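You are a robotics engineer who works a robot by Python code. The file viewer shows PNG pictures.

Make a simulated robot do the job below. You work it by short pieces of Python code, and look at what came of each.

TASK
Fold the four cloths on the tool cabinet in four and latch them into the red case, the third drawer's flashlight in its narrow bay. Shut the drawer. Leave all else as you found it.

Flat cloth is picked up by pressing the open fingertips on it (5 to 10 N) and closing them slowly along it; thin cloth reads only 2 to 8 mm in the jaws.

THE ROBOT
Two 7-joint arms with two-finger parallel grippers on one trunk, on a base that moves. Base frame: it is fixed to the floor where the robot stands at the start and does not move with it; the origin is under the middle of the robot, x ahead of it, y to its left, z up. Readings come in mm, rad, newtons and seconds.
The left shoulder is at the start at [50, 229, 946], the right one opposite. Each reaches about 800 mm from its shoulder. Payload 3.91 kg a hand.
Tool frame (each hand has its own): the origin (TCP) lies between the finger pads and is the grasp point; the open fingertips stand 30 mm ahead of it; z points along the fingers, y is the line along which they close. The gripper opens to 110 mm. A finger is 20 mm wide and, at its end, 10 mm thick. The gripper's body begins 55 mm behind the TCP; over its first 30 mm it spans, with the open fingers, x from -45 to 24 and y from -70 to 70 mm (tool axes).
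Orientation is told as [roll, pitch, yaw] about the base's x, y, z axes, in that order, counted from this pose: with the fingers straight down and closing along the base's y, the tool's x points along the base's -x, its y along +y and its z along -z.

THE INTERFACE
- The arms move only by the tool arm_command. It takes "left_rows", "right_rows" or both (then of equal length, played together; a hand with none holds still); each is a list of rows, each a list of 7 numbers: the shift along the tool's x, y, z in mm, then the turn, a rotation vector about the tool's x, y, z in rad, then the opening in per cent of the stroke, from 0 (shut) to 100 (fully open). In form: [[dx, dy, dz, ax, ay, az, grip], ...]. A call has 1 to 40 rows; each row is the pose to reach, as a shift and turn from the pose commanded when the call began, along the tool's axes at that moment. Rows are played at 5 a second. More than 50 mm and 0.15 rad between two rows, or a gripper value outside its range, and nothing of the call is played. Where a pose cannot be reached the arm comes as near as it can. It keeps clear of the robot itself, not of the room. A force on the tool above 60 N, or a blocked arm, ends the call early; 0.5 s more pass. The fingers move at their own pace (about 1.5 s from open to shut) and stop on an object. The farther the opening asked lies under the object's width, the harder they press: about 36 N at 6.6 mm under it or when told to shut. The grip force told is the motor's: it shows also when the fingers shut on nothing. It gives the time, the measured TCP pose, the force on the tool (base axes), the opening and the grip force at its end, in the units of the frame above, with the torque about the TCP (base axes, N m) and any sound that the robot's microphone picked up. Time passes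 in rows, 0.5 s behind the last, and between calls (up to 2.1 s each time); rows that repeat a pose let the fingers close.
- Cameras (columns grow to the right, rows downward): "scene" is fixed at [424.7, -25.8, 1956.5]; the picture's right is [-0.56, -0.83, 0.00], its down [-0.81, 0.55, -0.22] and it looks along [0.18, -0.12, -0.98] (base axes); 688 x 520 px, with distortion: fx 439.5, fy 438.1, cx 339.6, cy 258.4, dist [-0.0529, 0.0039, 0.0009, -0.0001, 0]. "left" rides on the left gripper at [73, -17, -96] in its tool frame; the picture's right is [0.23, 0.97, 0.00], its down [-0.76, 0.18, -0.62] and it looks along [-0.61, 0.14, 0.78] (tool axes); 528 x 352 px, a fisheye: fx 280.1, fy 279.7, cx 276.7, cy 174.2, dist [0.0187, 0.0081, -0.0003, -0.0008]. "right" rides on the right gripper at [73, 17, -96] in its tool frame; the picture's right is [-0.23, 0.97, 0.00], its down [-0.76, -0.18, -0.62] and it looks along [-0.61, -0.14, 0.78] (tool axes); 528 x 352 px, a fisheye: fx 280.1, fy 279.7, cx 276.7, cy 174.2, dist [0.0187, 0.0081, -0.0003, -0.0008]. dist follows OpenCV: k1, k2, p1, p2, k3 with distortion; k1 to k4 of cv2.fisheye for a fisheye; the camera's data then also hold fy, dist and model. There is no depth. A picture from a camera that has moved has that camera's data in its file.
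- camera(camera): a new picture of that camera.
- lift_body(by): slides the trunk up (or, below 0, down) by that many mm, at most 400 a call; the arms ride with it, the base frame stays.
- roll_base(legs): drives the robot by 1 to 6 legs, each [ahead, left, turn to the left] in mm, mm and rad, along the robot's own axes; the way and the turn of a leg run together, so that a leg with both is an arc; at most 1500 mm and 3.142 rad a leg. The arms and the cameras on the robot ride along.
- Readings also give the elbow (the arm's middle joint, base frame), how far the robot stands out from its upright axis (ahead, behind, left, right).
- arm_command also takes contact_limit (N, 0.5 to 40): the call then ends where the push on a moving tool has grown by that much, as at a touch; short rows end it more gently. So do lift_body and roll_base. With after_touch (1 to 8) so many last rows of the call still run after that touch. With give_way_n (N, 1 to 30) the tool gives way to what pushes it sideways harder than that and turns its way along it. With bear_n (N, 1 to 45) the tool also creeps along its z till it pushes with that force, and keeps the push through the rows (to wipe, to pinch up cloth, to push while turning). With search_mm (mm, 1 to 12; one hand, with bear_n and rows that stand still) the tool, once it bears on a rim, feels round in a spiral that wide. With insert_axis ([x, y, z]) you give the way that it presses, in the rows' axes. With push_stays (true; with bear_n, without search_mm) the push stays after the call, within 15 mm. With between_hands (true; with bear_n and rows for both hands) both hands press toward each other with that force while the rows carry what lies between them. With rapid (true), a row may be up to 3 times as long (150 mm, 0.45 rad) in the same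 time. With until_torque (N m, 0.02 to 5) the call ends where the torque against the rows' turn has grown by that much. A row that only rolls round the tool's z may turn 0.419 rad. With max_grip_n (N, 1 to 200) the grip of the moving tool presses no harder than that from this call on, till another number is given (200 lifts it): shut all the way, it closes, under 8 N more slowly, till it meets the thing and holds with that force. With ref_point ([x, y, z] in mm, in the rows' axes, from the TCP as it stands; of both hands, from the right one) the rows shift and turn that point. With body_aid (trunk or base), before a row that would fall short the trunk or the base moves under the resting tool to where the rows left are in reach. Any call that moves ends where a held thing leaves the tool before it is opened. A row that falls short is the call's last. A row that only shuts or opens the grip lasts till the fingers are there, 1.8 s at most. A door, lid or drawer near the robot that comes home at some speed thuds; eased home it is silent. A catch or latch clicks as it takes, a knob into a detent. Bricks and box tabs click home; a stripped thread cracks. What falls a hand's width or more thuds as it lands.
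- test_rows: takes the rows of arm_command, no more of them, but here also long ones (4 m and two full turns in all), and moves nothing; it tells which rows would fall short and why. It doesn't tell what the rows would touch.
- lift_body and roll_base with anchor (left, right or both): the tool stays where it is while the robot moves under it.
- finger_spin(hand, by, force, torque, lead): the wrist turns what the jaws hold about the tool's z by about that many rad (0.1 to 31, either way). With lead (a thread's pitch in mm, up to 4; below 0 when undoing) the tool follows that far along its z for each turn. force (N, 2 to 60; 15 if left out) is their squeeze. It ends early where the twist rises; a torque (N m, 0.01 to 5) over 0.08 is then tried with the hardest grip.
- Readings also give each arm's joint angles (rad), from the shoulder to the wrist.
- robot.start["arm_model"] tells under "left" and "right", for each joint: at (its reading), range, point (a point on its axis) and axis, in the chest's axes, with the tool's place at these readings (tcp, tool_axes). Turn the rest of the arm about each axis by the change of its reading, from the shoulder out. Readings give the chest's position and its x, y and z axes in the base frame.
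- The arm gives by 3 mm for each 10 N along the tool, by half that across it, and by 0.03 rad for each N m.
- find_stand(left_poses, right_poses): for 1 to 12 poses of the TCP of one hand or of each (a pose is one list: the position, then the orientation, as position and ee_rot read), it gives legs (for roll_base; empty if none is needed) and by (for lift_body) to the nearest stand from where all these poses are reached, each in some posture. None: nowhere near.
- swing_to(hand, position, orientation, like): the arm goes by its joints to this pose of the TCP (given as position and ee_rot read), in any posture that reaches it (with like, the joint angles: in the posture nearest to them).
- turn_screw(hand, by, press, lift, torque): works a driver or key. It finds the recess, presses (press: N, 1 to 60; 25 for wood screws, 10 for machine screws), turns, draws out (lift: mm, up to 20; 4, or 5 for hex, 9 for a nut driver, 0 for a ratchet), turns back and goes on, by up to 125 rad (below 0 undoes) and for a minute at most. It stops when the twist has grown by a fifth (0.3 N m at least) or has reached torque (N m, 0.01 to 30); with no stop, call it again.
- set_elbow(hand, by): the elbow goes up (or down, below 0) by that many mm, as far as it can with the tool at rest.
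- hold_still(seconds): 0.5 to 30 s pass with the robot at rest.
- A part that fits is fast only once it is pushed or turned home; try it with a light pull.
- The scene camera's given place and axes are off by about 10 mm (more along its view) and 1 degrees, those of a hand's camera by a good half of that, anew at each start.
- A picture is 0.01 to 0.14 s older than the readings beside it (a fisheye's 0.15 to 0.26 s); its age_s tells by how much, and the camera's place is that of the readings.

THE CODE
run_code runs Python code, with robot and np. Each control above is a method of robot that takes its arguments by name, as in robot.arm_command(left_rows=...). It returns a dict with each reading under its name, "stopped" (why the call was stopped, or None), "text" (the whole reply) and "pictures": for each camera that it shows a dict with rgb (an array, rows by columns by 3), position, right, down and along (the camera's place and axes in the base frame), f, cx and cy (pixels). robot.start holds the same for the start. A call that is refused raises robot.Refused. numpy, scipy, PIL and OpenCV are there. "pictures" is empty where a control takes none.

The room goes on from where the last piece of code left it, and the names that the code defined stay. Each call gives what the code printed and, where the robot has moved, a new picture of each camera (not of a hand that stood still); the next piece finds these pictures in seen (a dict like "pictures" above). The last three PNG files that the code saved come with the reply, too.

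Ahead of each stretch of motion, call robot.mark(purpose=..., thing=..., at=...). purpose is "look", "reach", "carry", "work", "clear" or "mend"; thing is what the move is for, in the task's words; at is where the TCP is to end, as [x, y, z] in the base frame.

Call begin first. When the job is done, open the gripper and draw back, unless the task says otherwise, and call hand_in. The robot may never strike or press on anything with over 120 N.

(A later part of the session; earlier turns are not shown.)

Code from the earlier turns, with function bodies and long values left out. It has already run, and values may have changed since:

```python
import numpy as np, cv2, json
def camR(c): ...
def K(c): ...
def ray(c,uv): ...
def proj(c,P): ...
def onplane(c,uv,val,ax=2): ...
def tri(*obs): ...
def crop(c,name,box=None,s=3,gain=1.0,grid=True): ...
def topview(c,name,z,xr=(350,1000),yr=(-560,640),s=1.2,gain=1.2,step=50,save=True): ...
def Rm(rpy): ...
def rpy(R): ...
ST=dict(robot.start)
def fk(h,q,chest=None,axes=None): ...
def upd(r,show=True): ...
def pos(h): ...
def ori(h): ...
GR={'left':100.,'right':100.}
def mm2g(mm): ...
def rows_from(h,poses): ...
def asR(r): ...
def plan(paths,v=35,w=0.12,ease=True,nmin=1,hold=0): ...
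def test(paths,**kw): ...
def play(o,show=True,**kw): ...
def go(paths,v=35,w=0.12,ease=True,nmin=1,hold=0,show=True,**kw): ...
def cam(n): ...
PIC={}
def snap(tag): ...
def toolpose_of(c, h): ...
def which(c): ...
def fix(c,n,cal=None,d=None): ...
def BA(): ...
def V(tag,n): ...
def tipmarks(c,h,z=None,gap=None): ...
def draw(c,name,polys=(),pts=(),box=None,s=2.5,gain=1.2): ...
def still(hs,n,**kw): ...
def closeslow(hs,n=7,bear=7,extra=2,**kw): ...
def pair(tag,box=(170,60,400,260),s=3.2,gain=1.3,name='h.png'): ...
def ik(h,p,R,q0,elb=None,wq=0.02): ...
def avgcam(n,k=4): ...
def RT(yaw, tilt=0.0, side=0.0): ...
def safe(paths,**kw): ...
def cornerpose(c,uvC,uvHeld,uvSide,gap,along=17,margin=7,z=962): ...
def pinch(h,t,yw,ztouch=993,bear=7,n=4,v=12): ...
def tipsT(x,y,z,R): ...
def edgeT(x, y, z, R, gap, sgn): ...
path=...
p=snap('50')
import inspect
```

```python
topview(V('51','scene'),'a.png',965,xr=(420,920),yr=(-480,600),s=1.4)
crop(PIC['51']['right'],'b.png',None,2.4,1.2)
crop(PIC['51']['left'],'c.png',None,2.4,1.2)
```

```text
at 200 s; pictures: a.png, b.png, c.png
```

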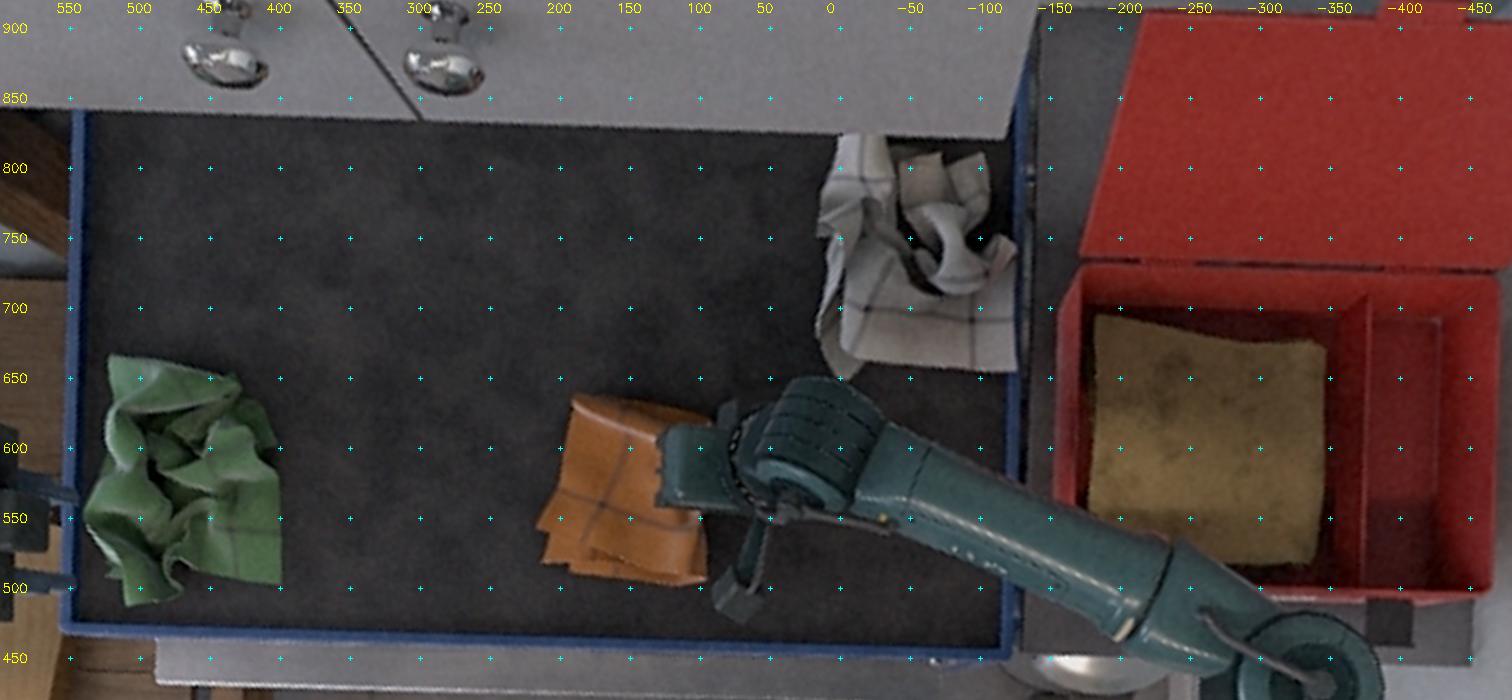

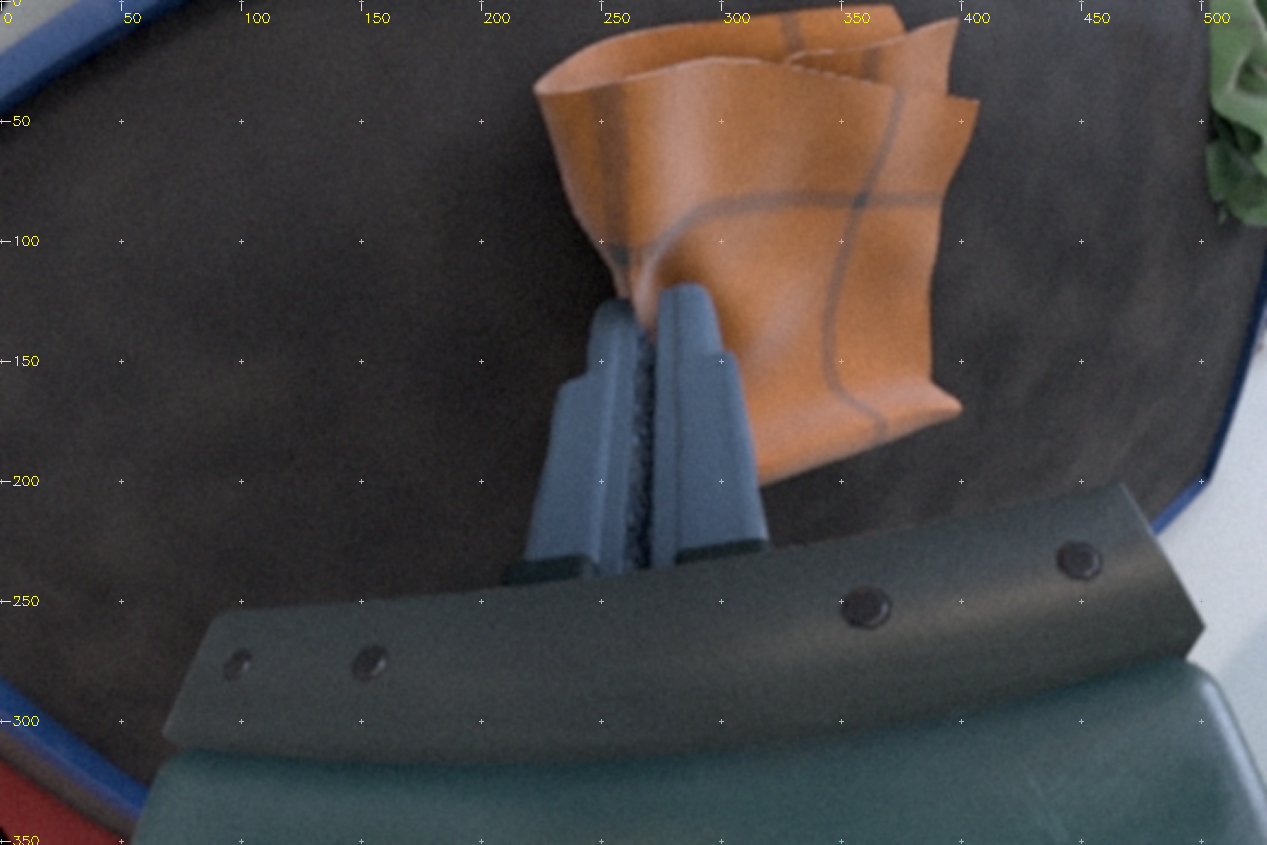

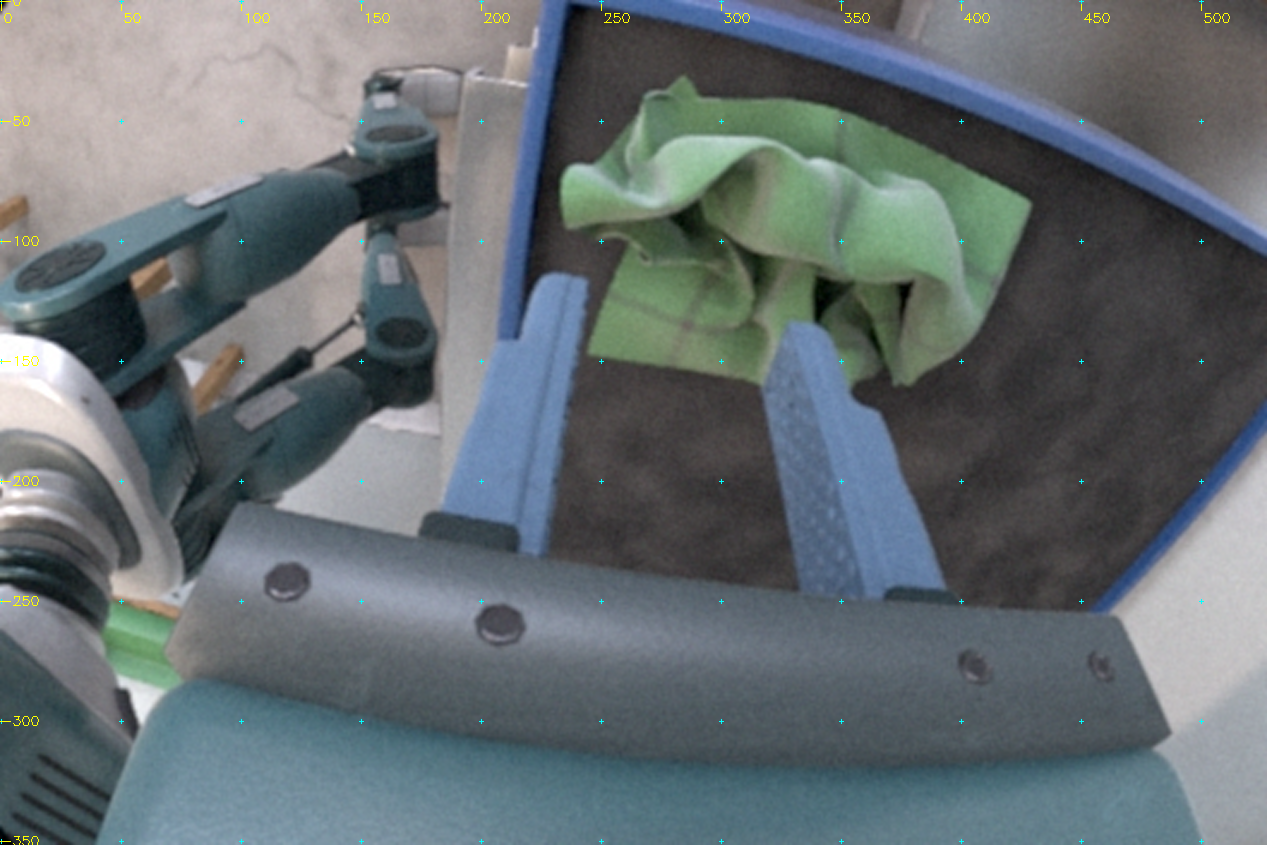

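```python
R1=RT(-0.03,0,0.45);R2=RT(-0.03,0,0.0)
robot.mark(purpose='clear',thing='orange cloth',at=[570,150,1050])
r=safe({'right':[(tipsT(565,88,974,R1),R1,18),(tipsT(565,62,975,R1),R1,26),(tipsT(566,55,1000,RT(-0.03,0,0.35)),RT(-0.03,0,0.35),34),([568,110,1052],RT(-0.03,0,0.12),42),([570,160,1055],R2,mm2g(48))]},v=16)
snap('52')
crop(PIC['52']['right'],'b.png',(130,0,430,230),4,1.2)
topview(V('52','right'),'a.png',965,xr=(470,680),yr=(30,260),s=4,step=20)
```

```text
t 202.7 stop=None
 l p[520.2, 490.1, 1109.7] r[-0.004, 0.005, -1.604] F[-0.4, -0.2, 0.1] gap 43.4 gf 0.0 elb [288.1, 666.0, 1229.8]
 r p[569.9, 160.1, 1055.0] r[0.002, 0.0, -0.031] F[0.1, 0.1, 0.6] gap 47.9 gf 0.0 elb [475.9, -126.1, 1243.9]
  >> right joints allow a turn about the tool's z of: [4.887, -1.222]
at 203 s; pictures: scene, right, b.png, a.png
```

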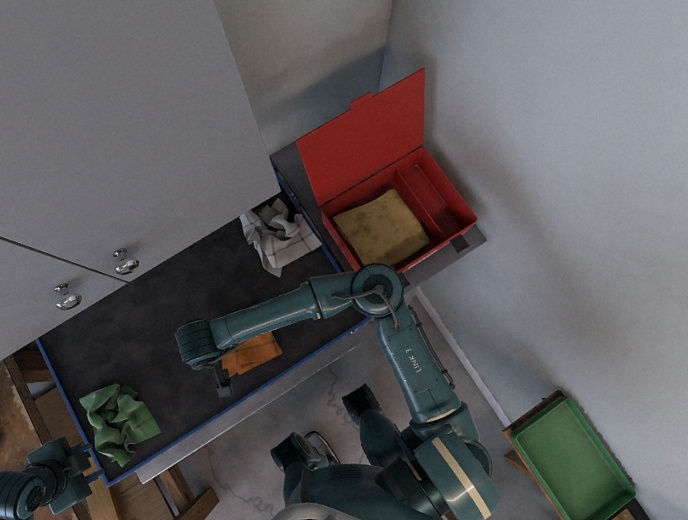

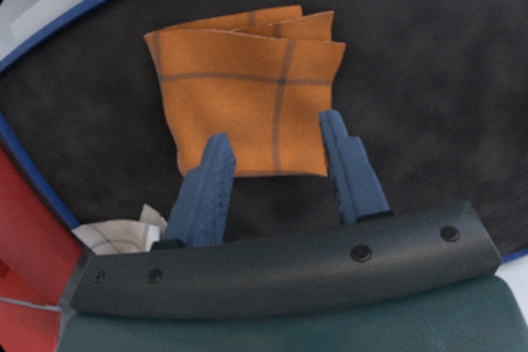

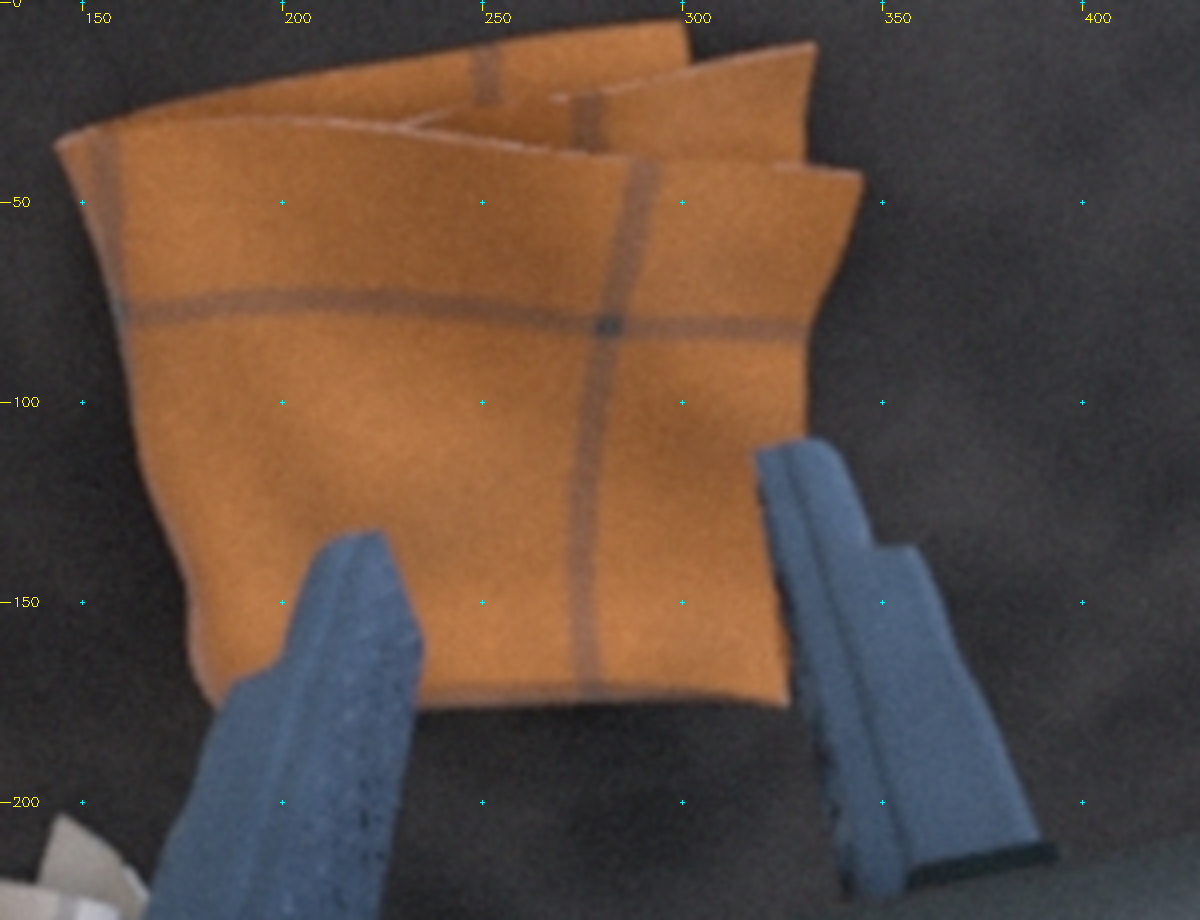

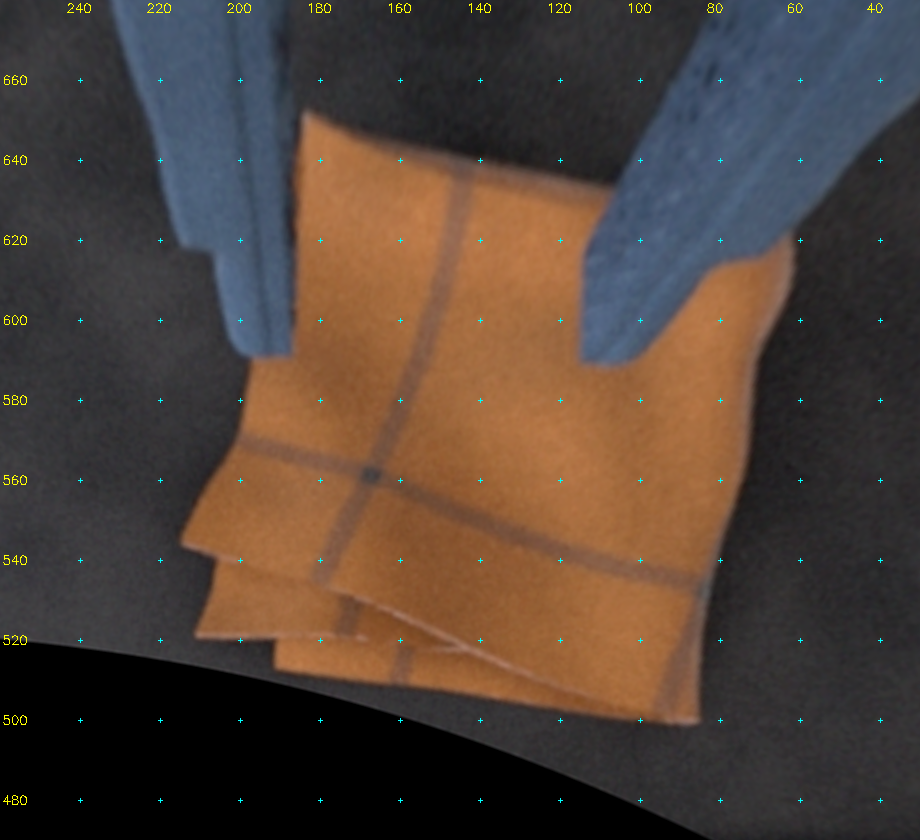

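```python
robot.mark(purpose='reach',thing='orange cloth',at=[602,130,997])
r=safe({'right':[([590,140,1045],RT(-1.0),mm2g(46)),([602,130,1018],RT(-1.745),mm2g(45))]},v=30,w=0.14)
snap('53')
c=V('53','right')
draw(c,'b.png',tipmarks(None,'right',968),[],(130,0,430,230),4)
topview(c,'a.png',968,xr=(470,680),yr=(30,260),s=4,step=20)
```

```text
t 205.9 stop=None
 l p[520.1, 490.0, 1109.7] r[-0.004, 0.003, -1.602] F[-0.5, -0.3, 0.1] gap 43.4 gf 0.1 elb [286.8, 665.9, 1230.7]
 r p[601.9, 129.4, 1017.8] r[-0.002, 0.002, -1.744] F[0.0, 0.3, 0.9] gap 44.8 gf 0.0 elb [474.0, -140.8, 1238.0]
  >> right joints allow a turn about the tool's z of: [3.491, -2.793]
at 206 s; pictures: scene, right, b.png, a.png
```

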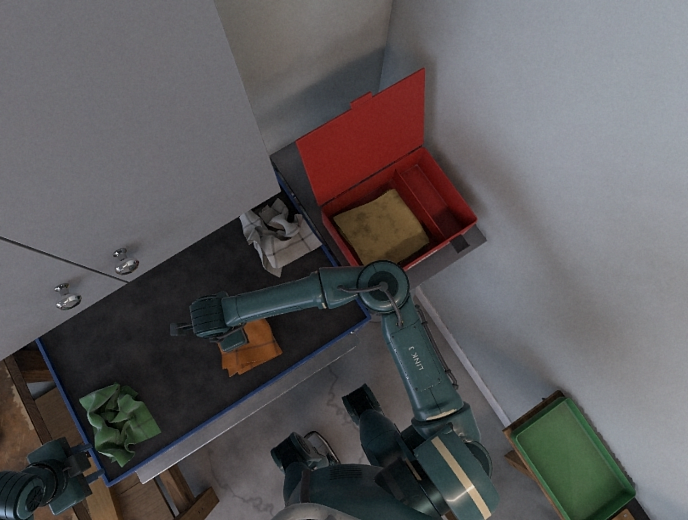

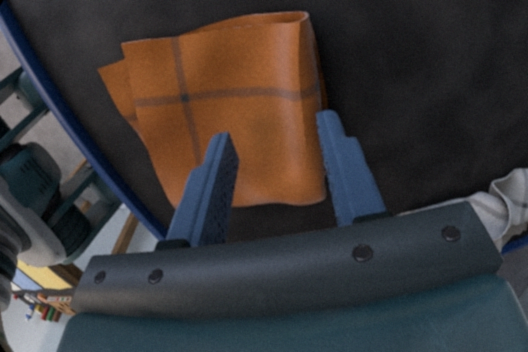

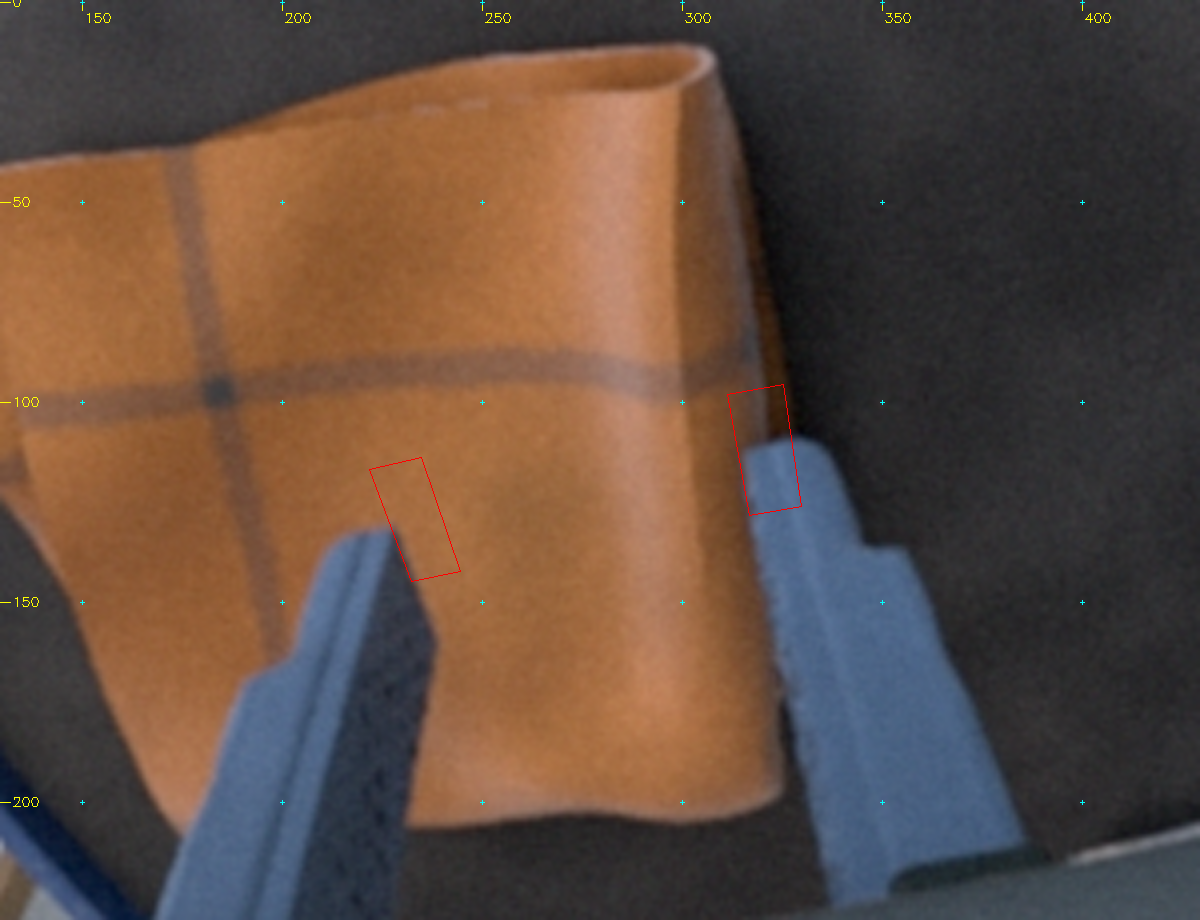

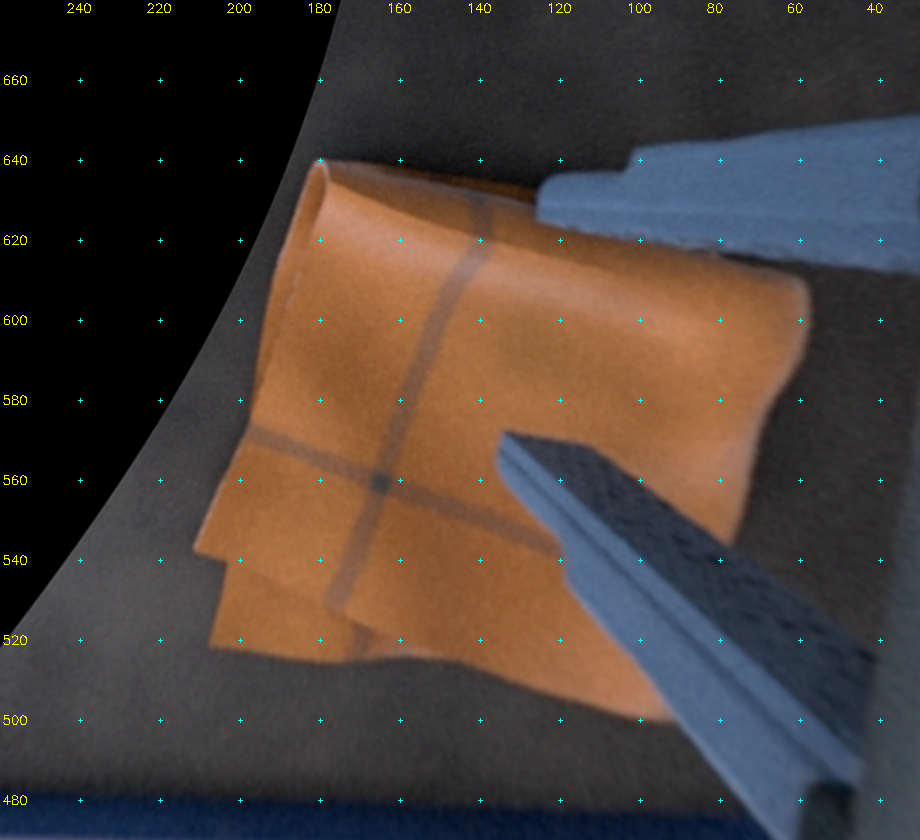

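```python
r=pinch('right',np.array([603,129.]),-1.745,ztouch=996,bear=7,n=5)
snap('54')
crop(PIC['54']['right'],'b.png',(130,0,430,230),4,1.2)
```

```text
t 207.9 stop=None
 l p[520.0, 490.0, 1109.9] r[-0.002, 0.003, -1.604] F[-0.4, -0.3, 0.1] gap 43.4 gf 0.0 elb [286.8, 665.9, 1230.7]
 r p[603.4, 129.4, 991.4] r[-0.002, 0.002, -1.744] F[-0.3, 0.1, 4.1] gap 44.8 gf 0.2 elb [476.1, -139.0, 1224.0]
  >> right joints allow a turn about the tool's z of: [3.142, -2.793]
t 210.2 stop=None
 l p[519.9, 489.9, 1109.9] r[-0.002, 0.003, -1.604] F[-0.4, -0.3, 0.1] gap 43.4 gf 0.0 elb [286.8, 665.9, 1230.7]
 r p[604.2, 129.4, 991.4] r[0.006, -0.005, -1.742] F[0.9, -0.3, 6.8] gap 2.1 gf 24.6 elb [475.9, -138.1, 1224.0]
  >> right joints allow a turn about the tool's z of: [3.142, -2.793]
at 210 s; pictures: scene, right, b.png
```

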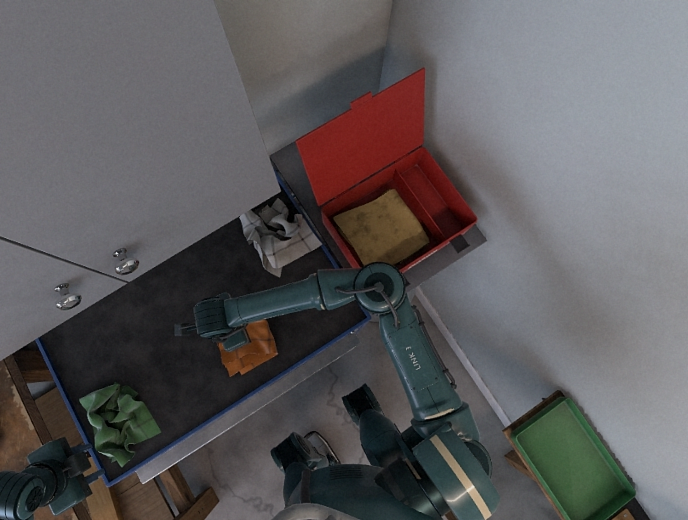

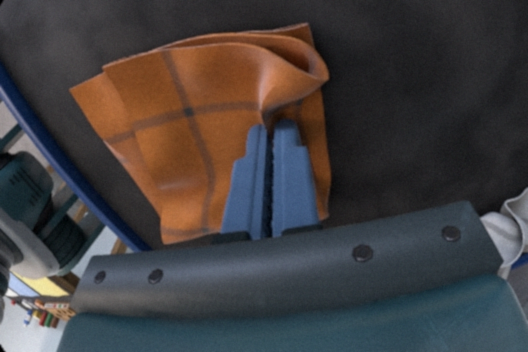

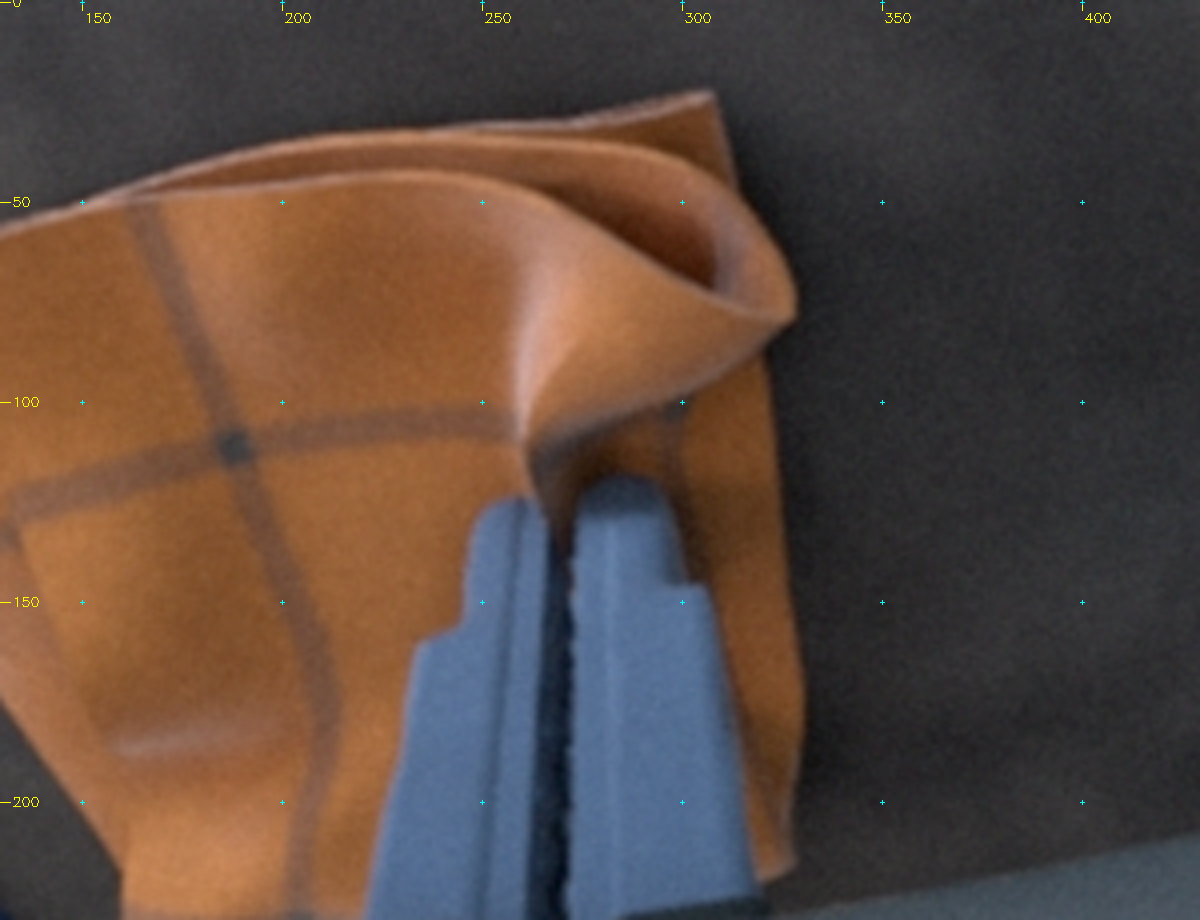

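```python
robot.mark(purpose='mend',thing='orange cloth',at=[616,127,1012])
u=np.array([np.cos(-0.174),np.sin(-0.174),0])
p=pos('right').copy()
r=go({'right':[(p-5*u,None,mm2g(54))]},nmin=6,ease=False,hold=1,bear_n=4)
p=pos('right').copy()
r=go({'right':[(p+[0,0,20],None,None),(np.r_[(p+17*u)[:2],1016],None,mm2g(50))]},v=14)
snap('55')
c=V('55','right')
draw(c,'b.png',tipmarks(None,'right',962),[],(80,0,380,230),4)
topview(c,'a.png',964,xr=(470,680),yr=(30,260),s=4,step=20)
```

```text
t 217.6 stop=None
 l p[520.0, 490.0, 1109.8] r[-0.003, 0.004, -1.602] F[-0.5, -0.4, 0.1] gap 43.4 gf 0.2 elb [286.8, 665.9, 1230.7]
 r p[598.7, 130.1, 991.2] r[-0.002, -0.006, -1.743] F[1.2, 0.0, 5.0] gap 54.2 gf 0.1 elb [476.0, -139.9, 1224.0]
  >> right joints allow a turn about the tool's z of: [3.142, -2.793]
t 219.0 stop=None
 l p[520.2, 490.0, 1109.8] r[-0.004, 0.005, -1.604] F[-0.5, -0.4, 0.1] gap 43.4 gf 0.1 elb [286.8, 665.9, 1230.7]
 r p[615.1, 127.2, 1014.6] r[-0.002, -0.006, -1.743] F[0.1, 0.3, 0.5] gap 50.4 gf 0.1 elb [476.1, -135.8, 1234.1]
  >> right joints allow a turn about the tool's z of: [3.316, -2.618]
at 219 s; pictures: scene, right, b.png, a.png
```

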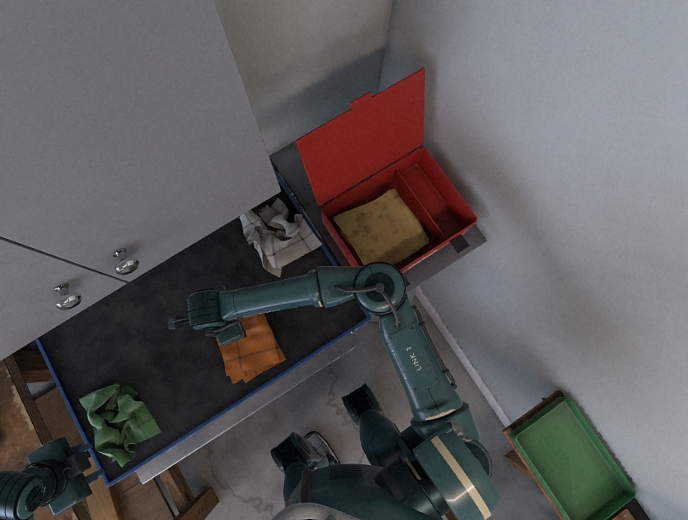

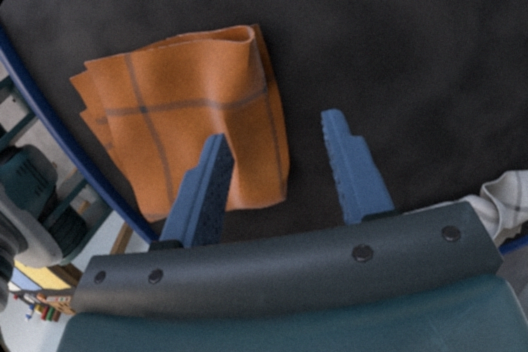

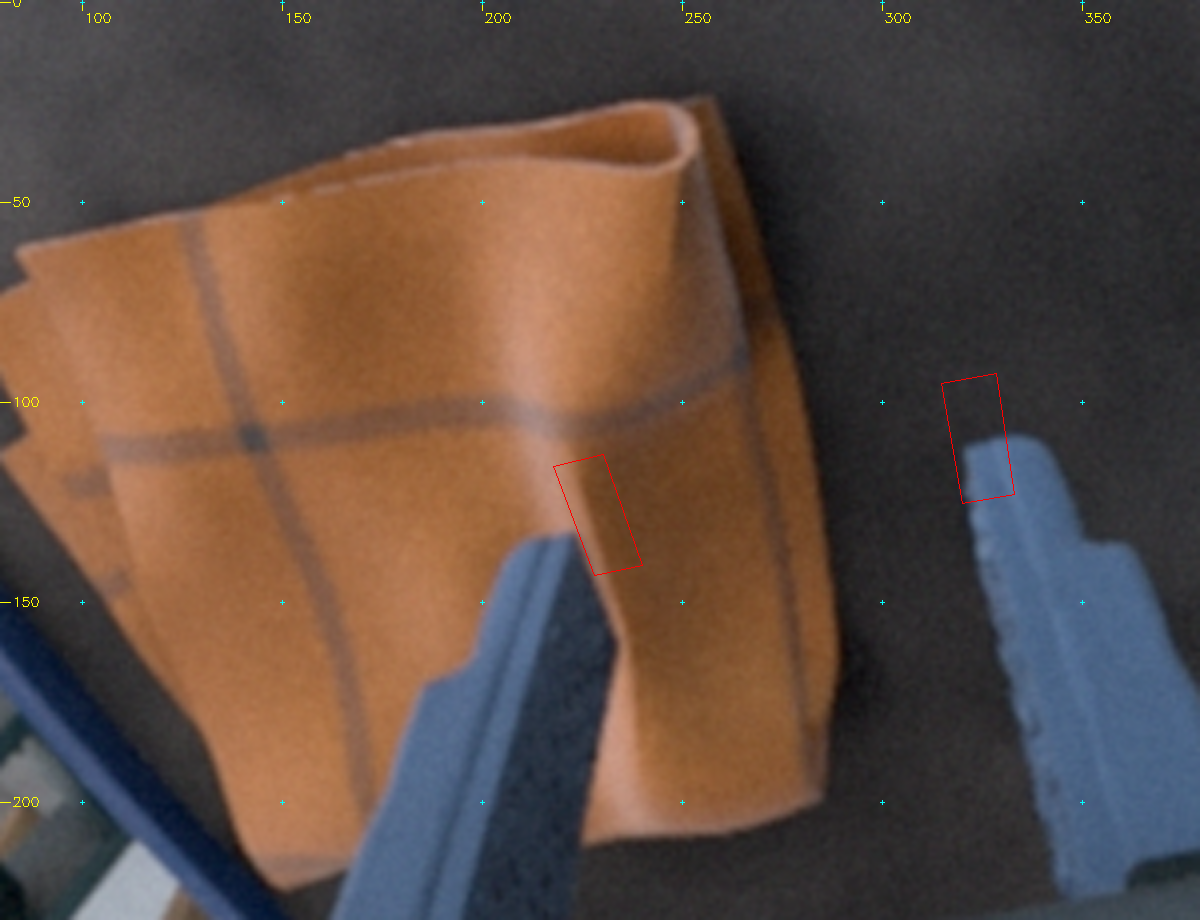

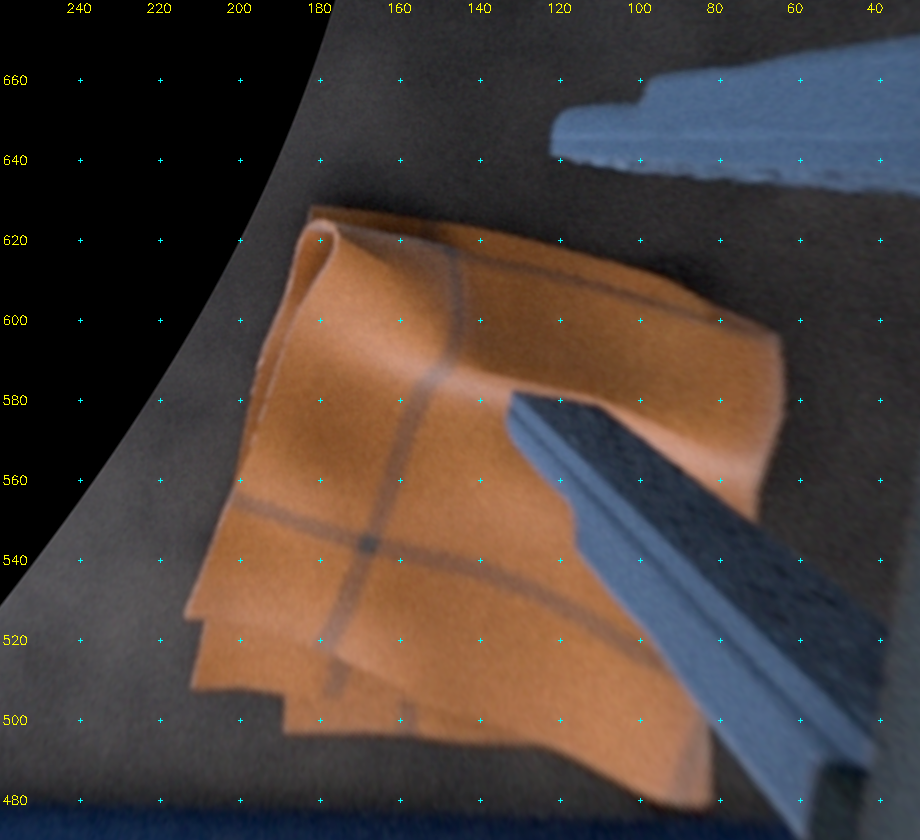

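```python
robot.mark(purpose='reach',thing='orange cloth',at=[588,131,991])
R=RT(-1.76,-0.04)
u=np.array([np.cos(-0.19),np.sin(-0.19),0])
go({'right':[(tipsT(604,128,972,R),R,mm2g(48)),(tipsT(604,128,962.5,R),R,None)]},v=12,nmin=3,show=False)
still(['right'],3,bear_n=7)
p=pos('right').copy()
r=go({'right':[(p-17*u,None,0)]},nmin=6,ease=False,hold=1,bear_n=7)
snap('56')
crop(PIC['56']['right'],'b.png',(80,0,380,230),4,1.2)
```

```text
t 221.0 stop=None
 l p[519.8, 489.9, 1110.0] r[-0.001, 0.005, -1.604] F[-0.5, -0.4, 0.1] gap 43.4 gf 0.1 elb [286.8, 665.9, 1230.7]
 r p[605.3, 128.1, 990.2] r[-0.036, -0.004, -1.759] F[-0.1, -0.4, 6.5] gap 47.2 gf 0.1 elb [476.0, -137.0, 1220.0]
  >> right joints allow a turn about the tool's z of: [3.491, -2.793]
t 222.6 stop=None
 l p[519.9, 490.0, 1109.8] r[-0.004, 0.004, -1.602] F[-0.5, -0.5, 0.1] gap 43.4 gf 0.1 elb [286.8, 665.9, 1230.7]
 r p[589.3, 131.6, 991.4] r[-0.033, -0.002, -1.759] F[1.5, -0.3, 6.6] gap 5.2 gf 4.4 elb [475.0, -141.9, 1222.1]
  >> right joints allow a turn about the tool's z of: [3.142, -2.793]
at 223 s; pictures: scene, right, b.png
```

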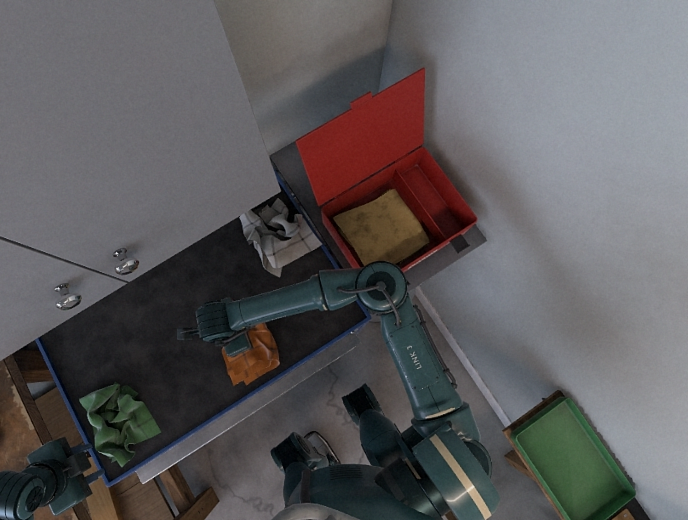

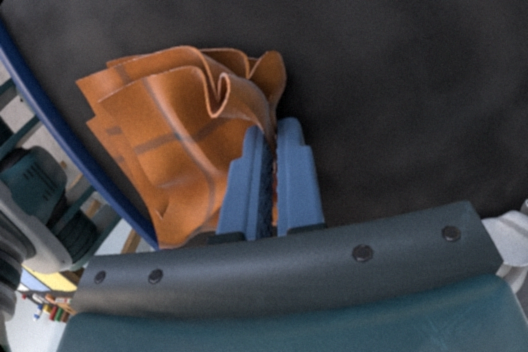

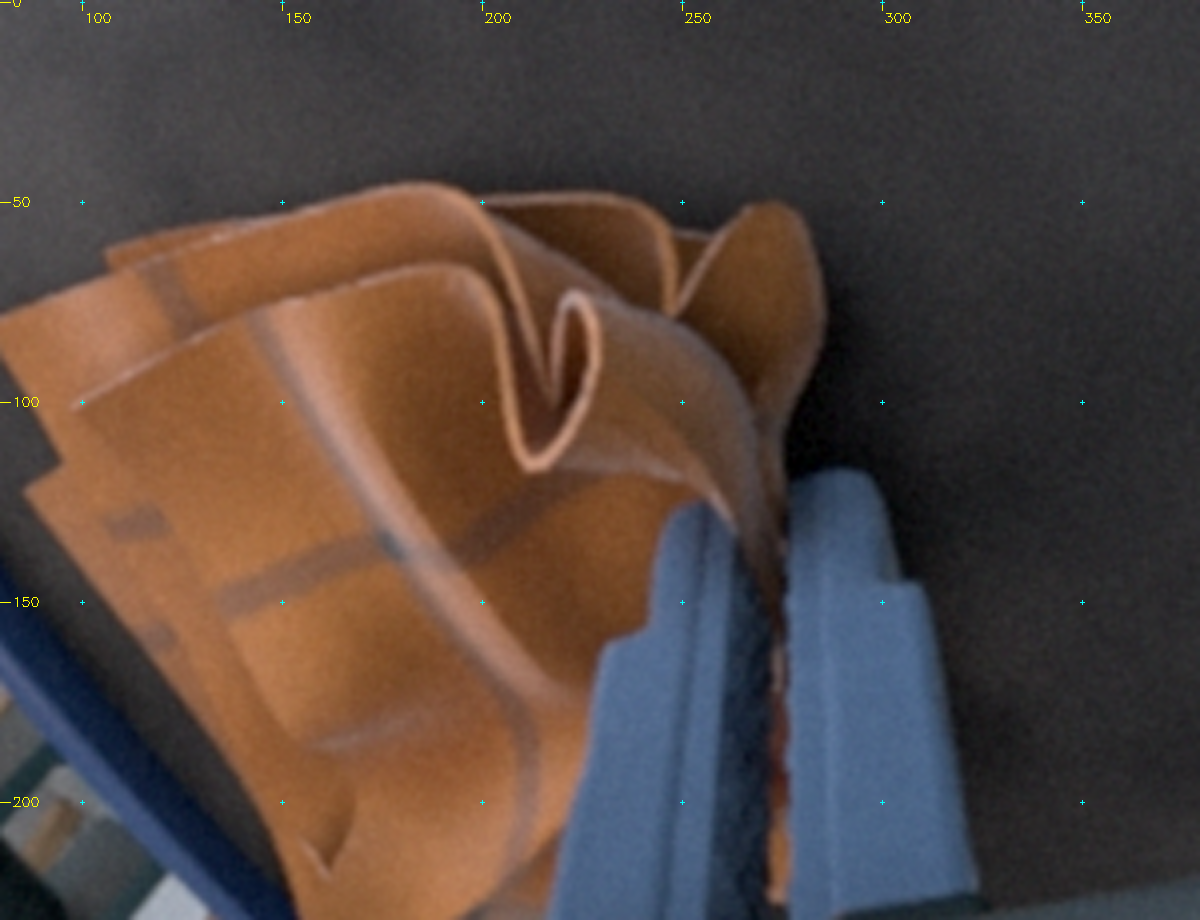

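```python
robot.mark(purpose='carry',thing='orange cloth',at=[595,-70,1140])
r=safe({'right':[([586,131,1005],None,0),([572,128,1060],RT(-1.70),0),([570,100,1110],RT(-1.35),0),([585,10,1135],RT(-0.6),0),([595,-70,1140],RT(-0.05),0)]},v=22,w=0.12)
snap('57')
crop(PIC['57']['right'],'b.png',(110,0,410,230),4,1.2)
crop(PIC['57']['left'],'c.png',None,2.4,1.2)
```

```text
t 226.8 stop=None
 l p[520.2, 490.0, 1109.7] r[-0.004, 0.004, -1.602] F[-0.5, -0.5, 0.2] gap 43.4 gf 0.2 elb [288.0, 666.2, 1230.1]
 r p[593.8, -70.3, 1137.0] r[-0.002, 0.002, -0.054] F[0.2, 0.3, 0.5] gap 3.1 gf 35.8 elb [397.1, -285.8, 1256.0]
  >> right joints allow a turn about the tool's z of: [5.236, -0.698]
at 227 s; pictures: scene, right, b.png, c.png
```

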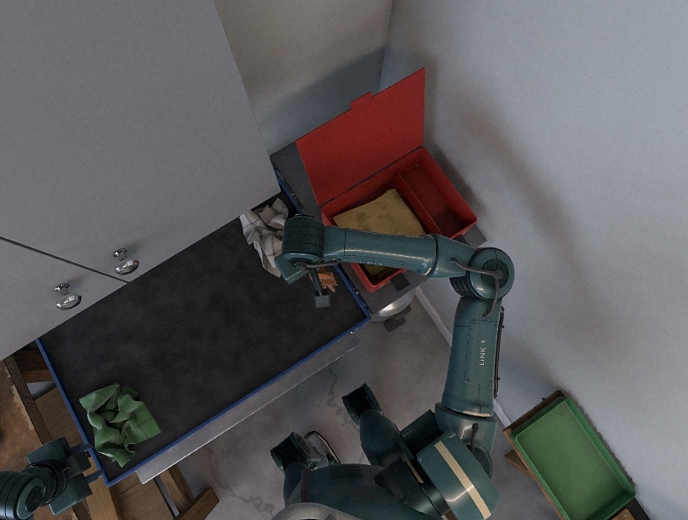

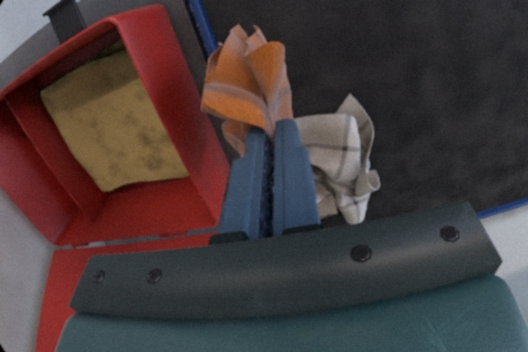

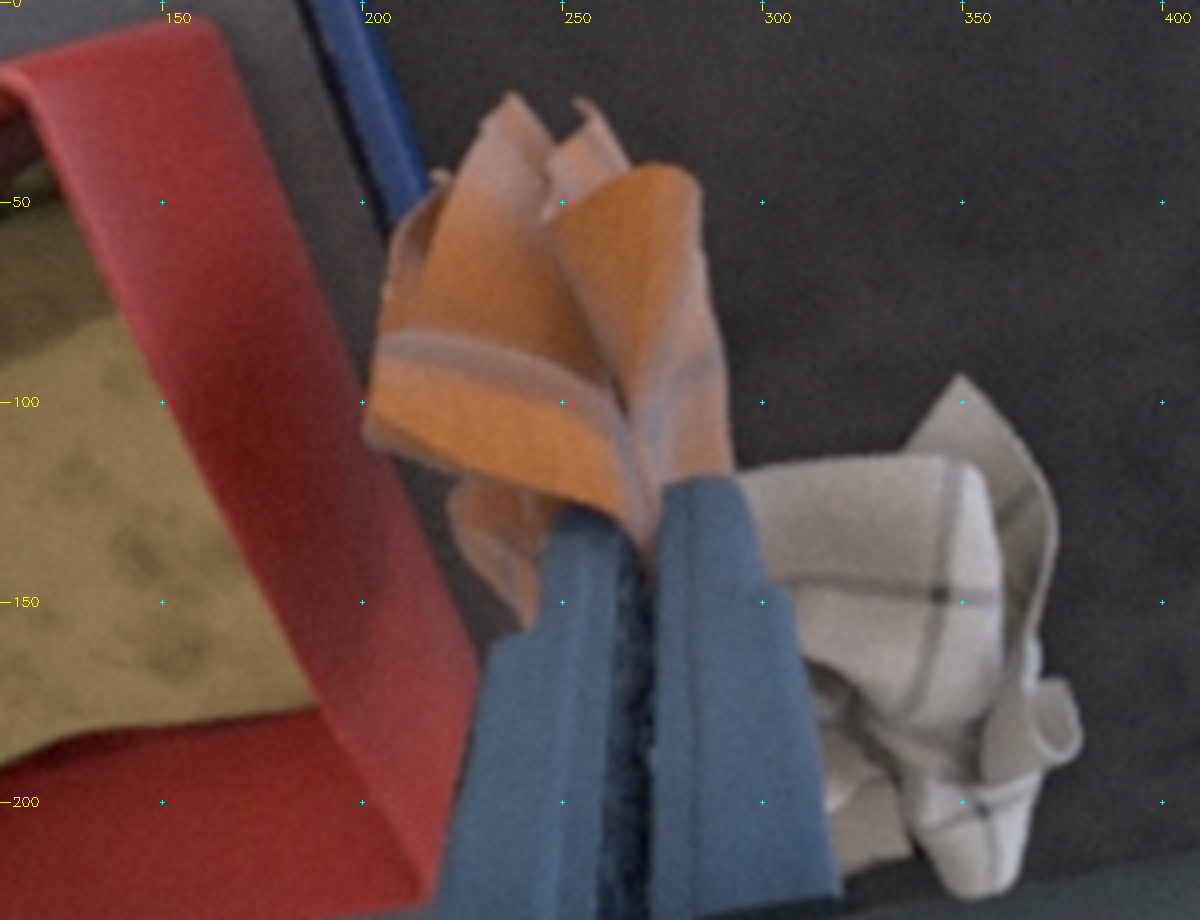

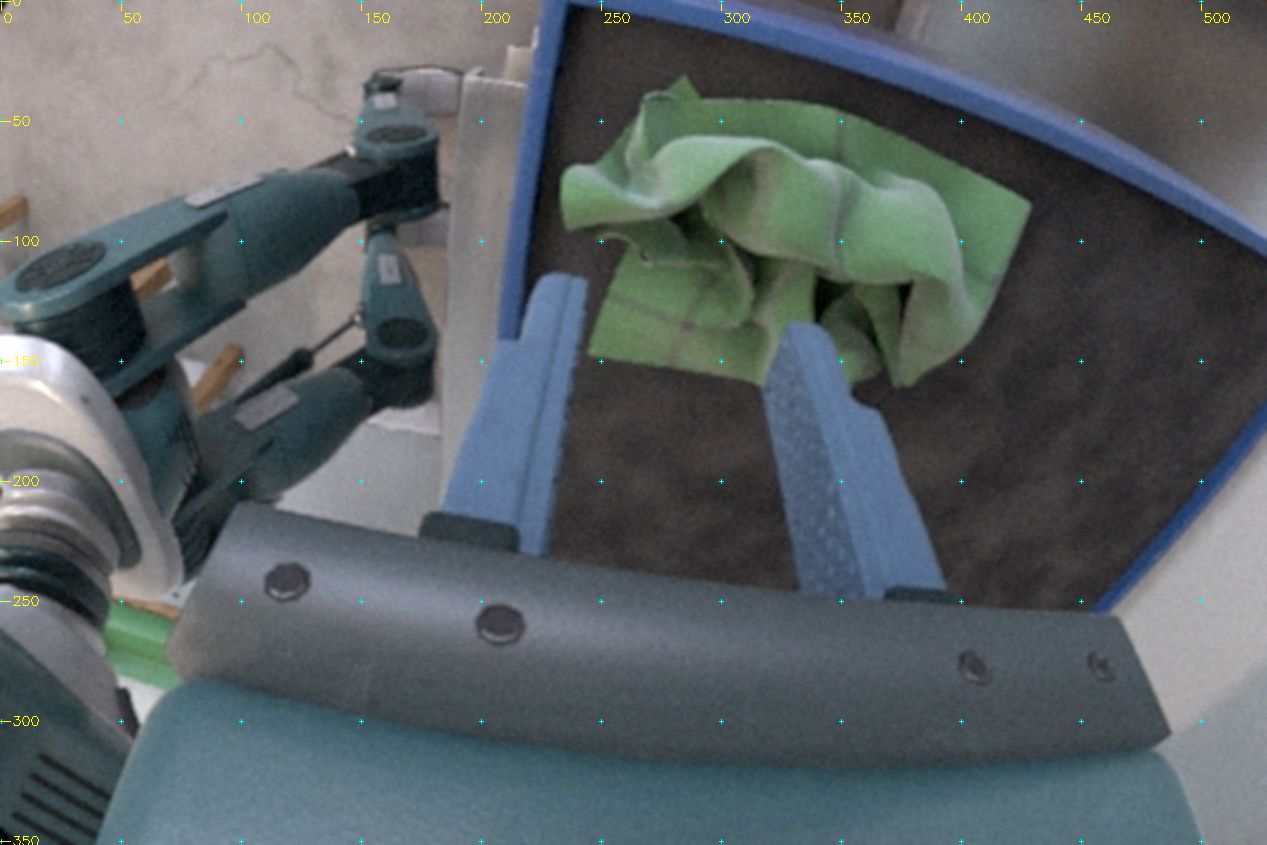

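```python
Ra=RT(-0.05,0,0.15);Rb=RT(-0.05,0,0.3)
robot.mark(purpose='carry',thing='orange cloth',at=[603,-281,1030])
r=safe({'right':[(tipsT(600,-130,1090,Ra),Ra,0),(tipsT(603,-172,1070,Rb),Rb,0),(tipsT(603,-207,1046,Rb),Rb,0),(tipsT(603,-240,1022,Rb),Rb,0),(tipsT(603,-272,1001,Rb),Rb,0)]},v=16)
snap('58')
crop(PIC['58']['right'],'b.png',(110,0,460,260),3.6,1.3)
topview(V('58','scene'),'a.png',990,xr=(450,760),yr=(-460,-100),s=3,step=20)
```

```text
t 231.6 stop=None
 l p[520.2, 490.0, 1109.7] r[-0.004, 0.004, -1.602] F[-0.5, -0.3, 0.1] gap 43.4 gf 0.1 elb [288.0, 666.2, 1230.1]
 r p[603.4, -281.0, 1029.7] r[0.302, 0.014, -0.044] F[-0.2, 0.4, 1.0] gap 3.1 gf 36.5 elb [304.0, -359.0, 1198.1]
  >> right joints allow a turn about the tool's z of: [5.934, 0.0]
at 232 s; pictures: scene, right, b.png, a.png
```

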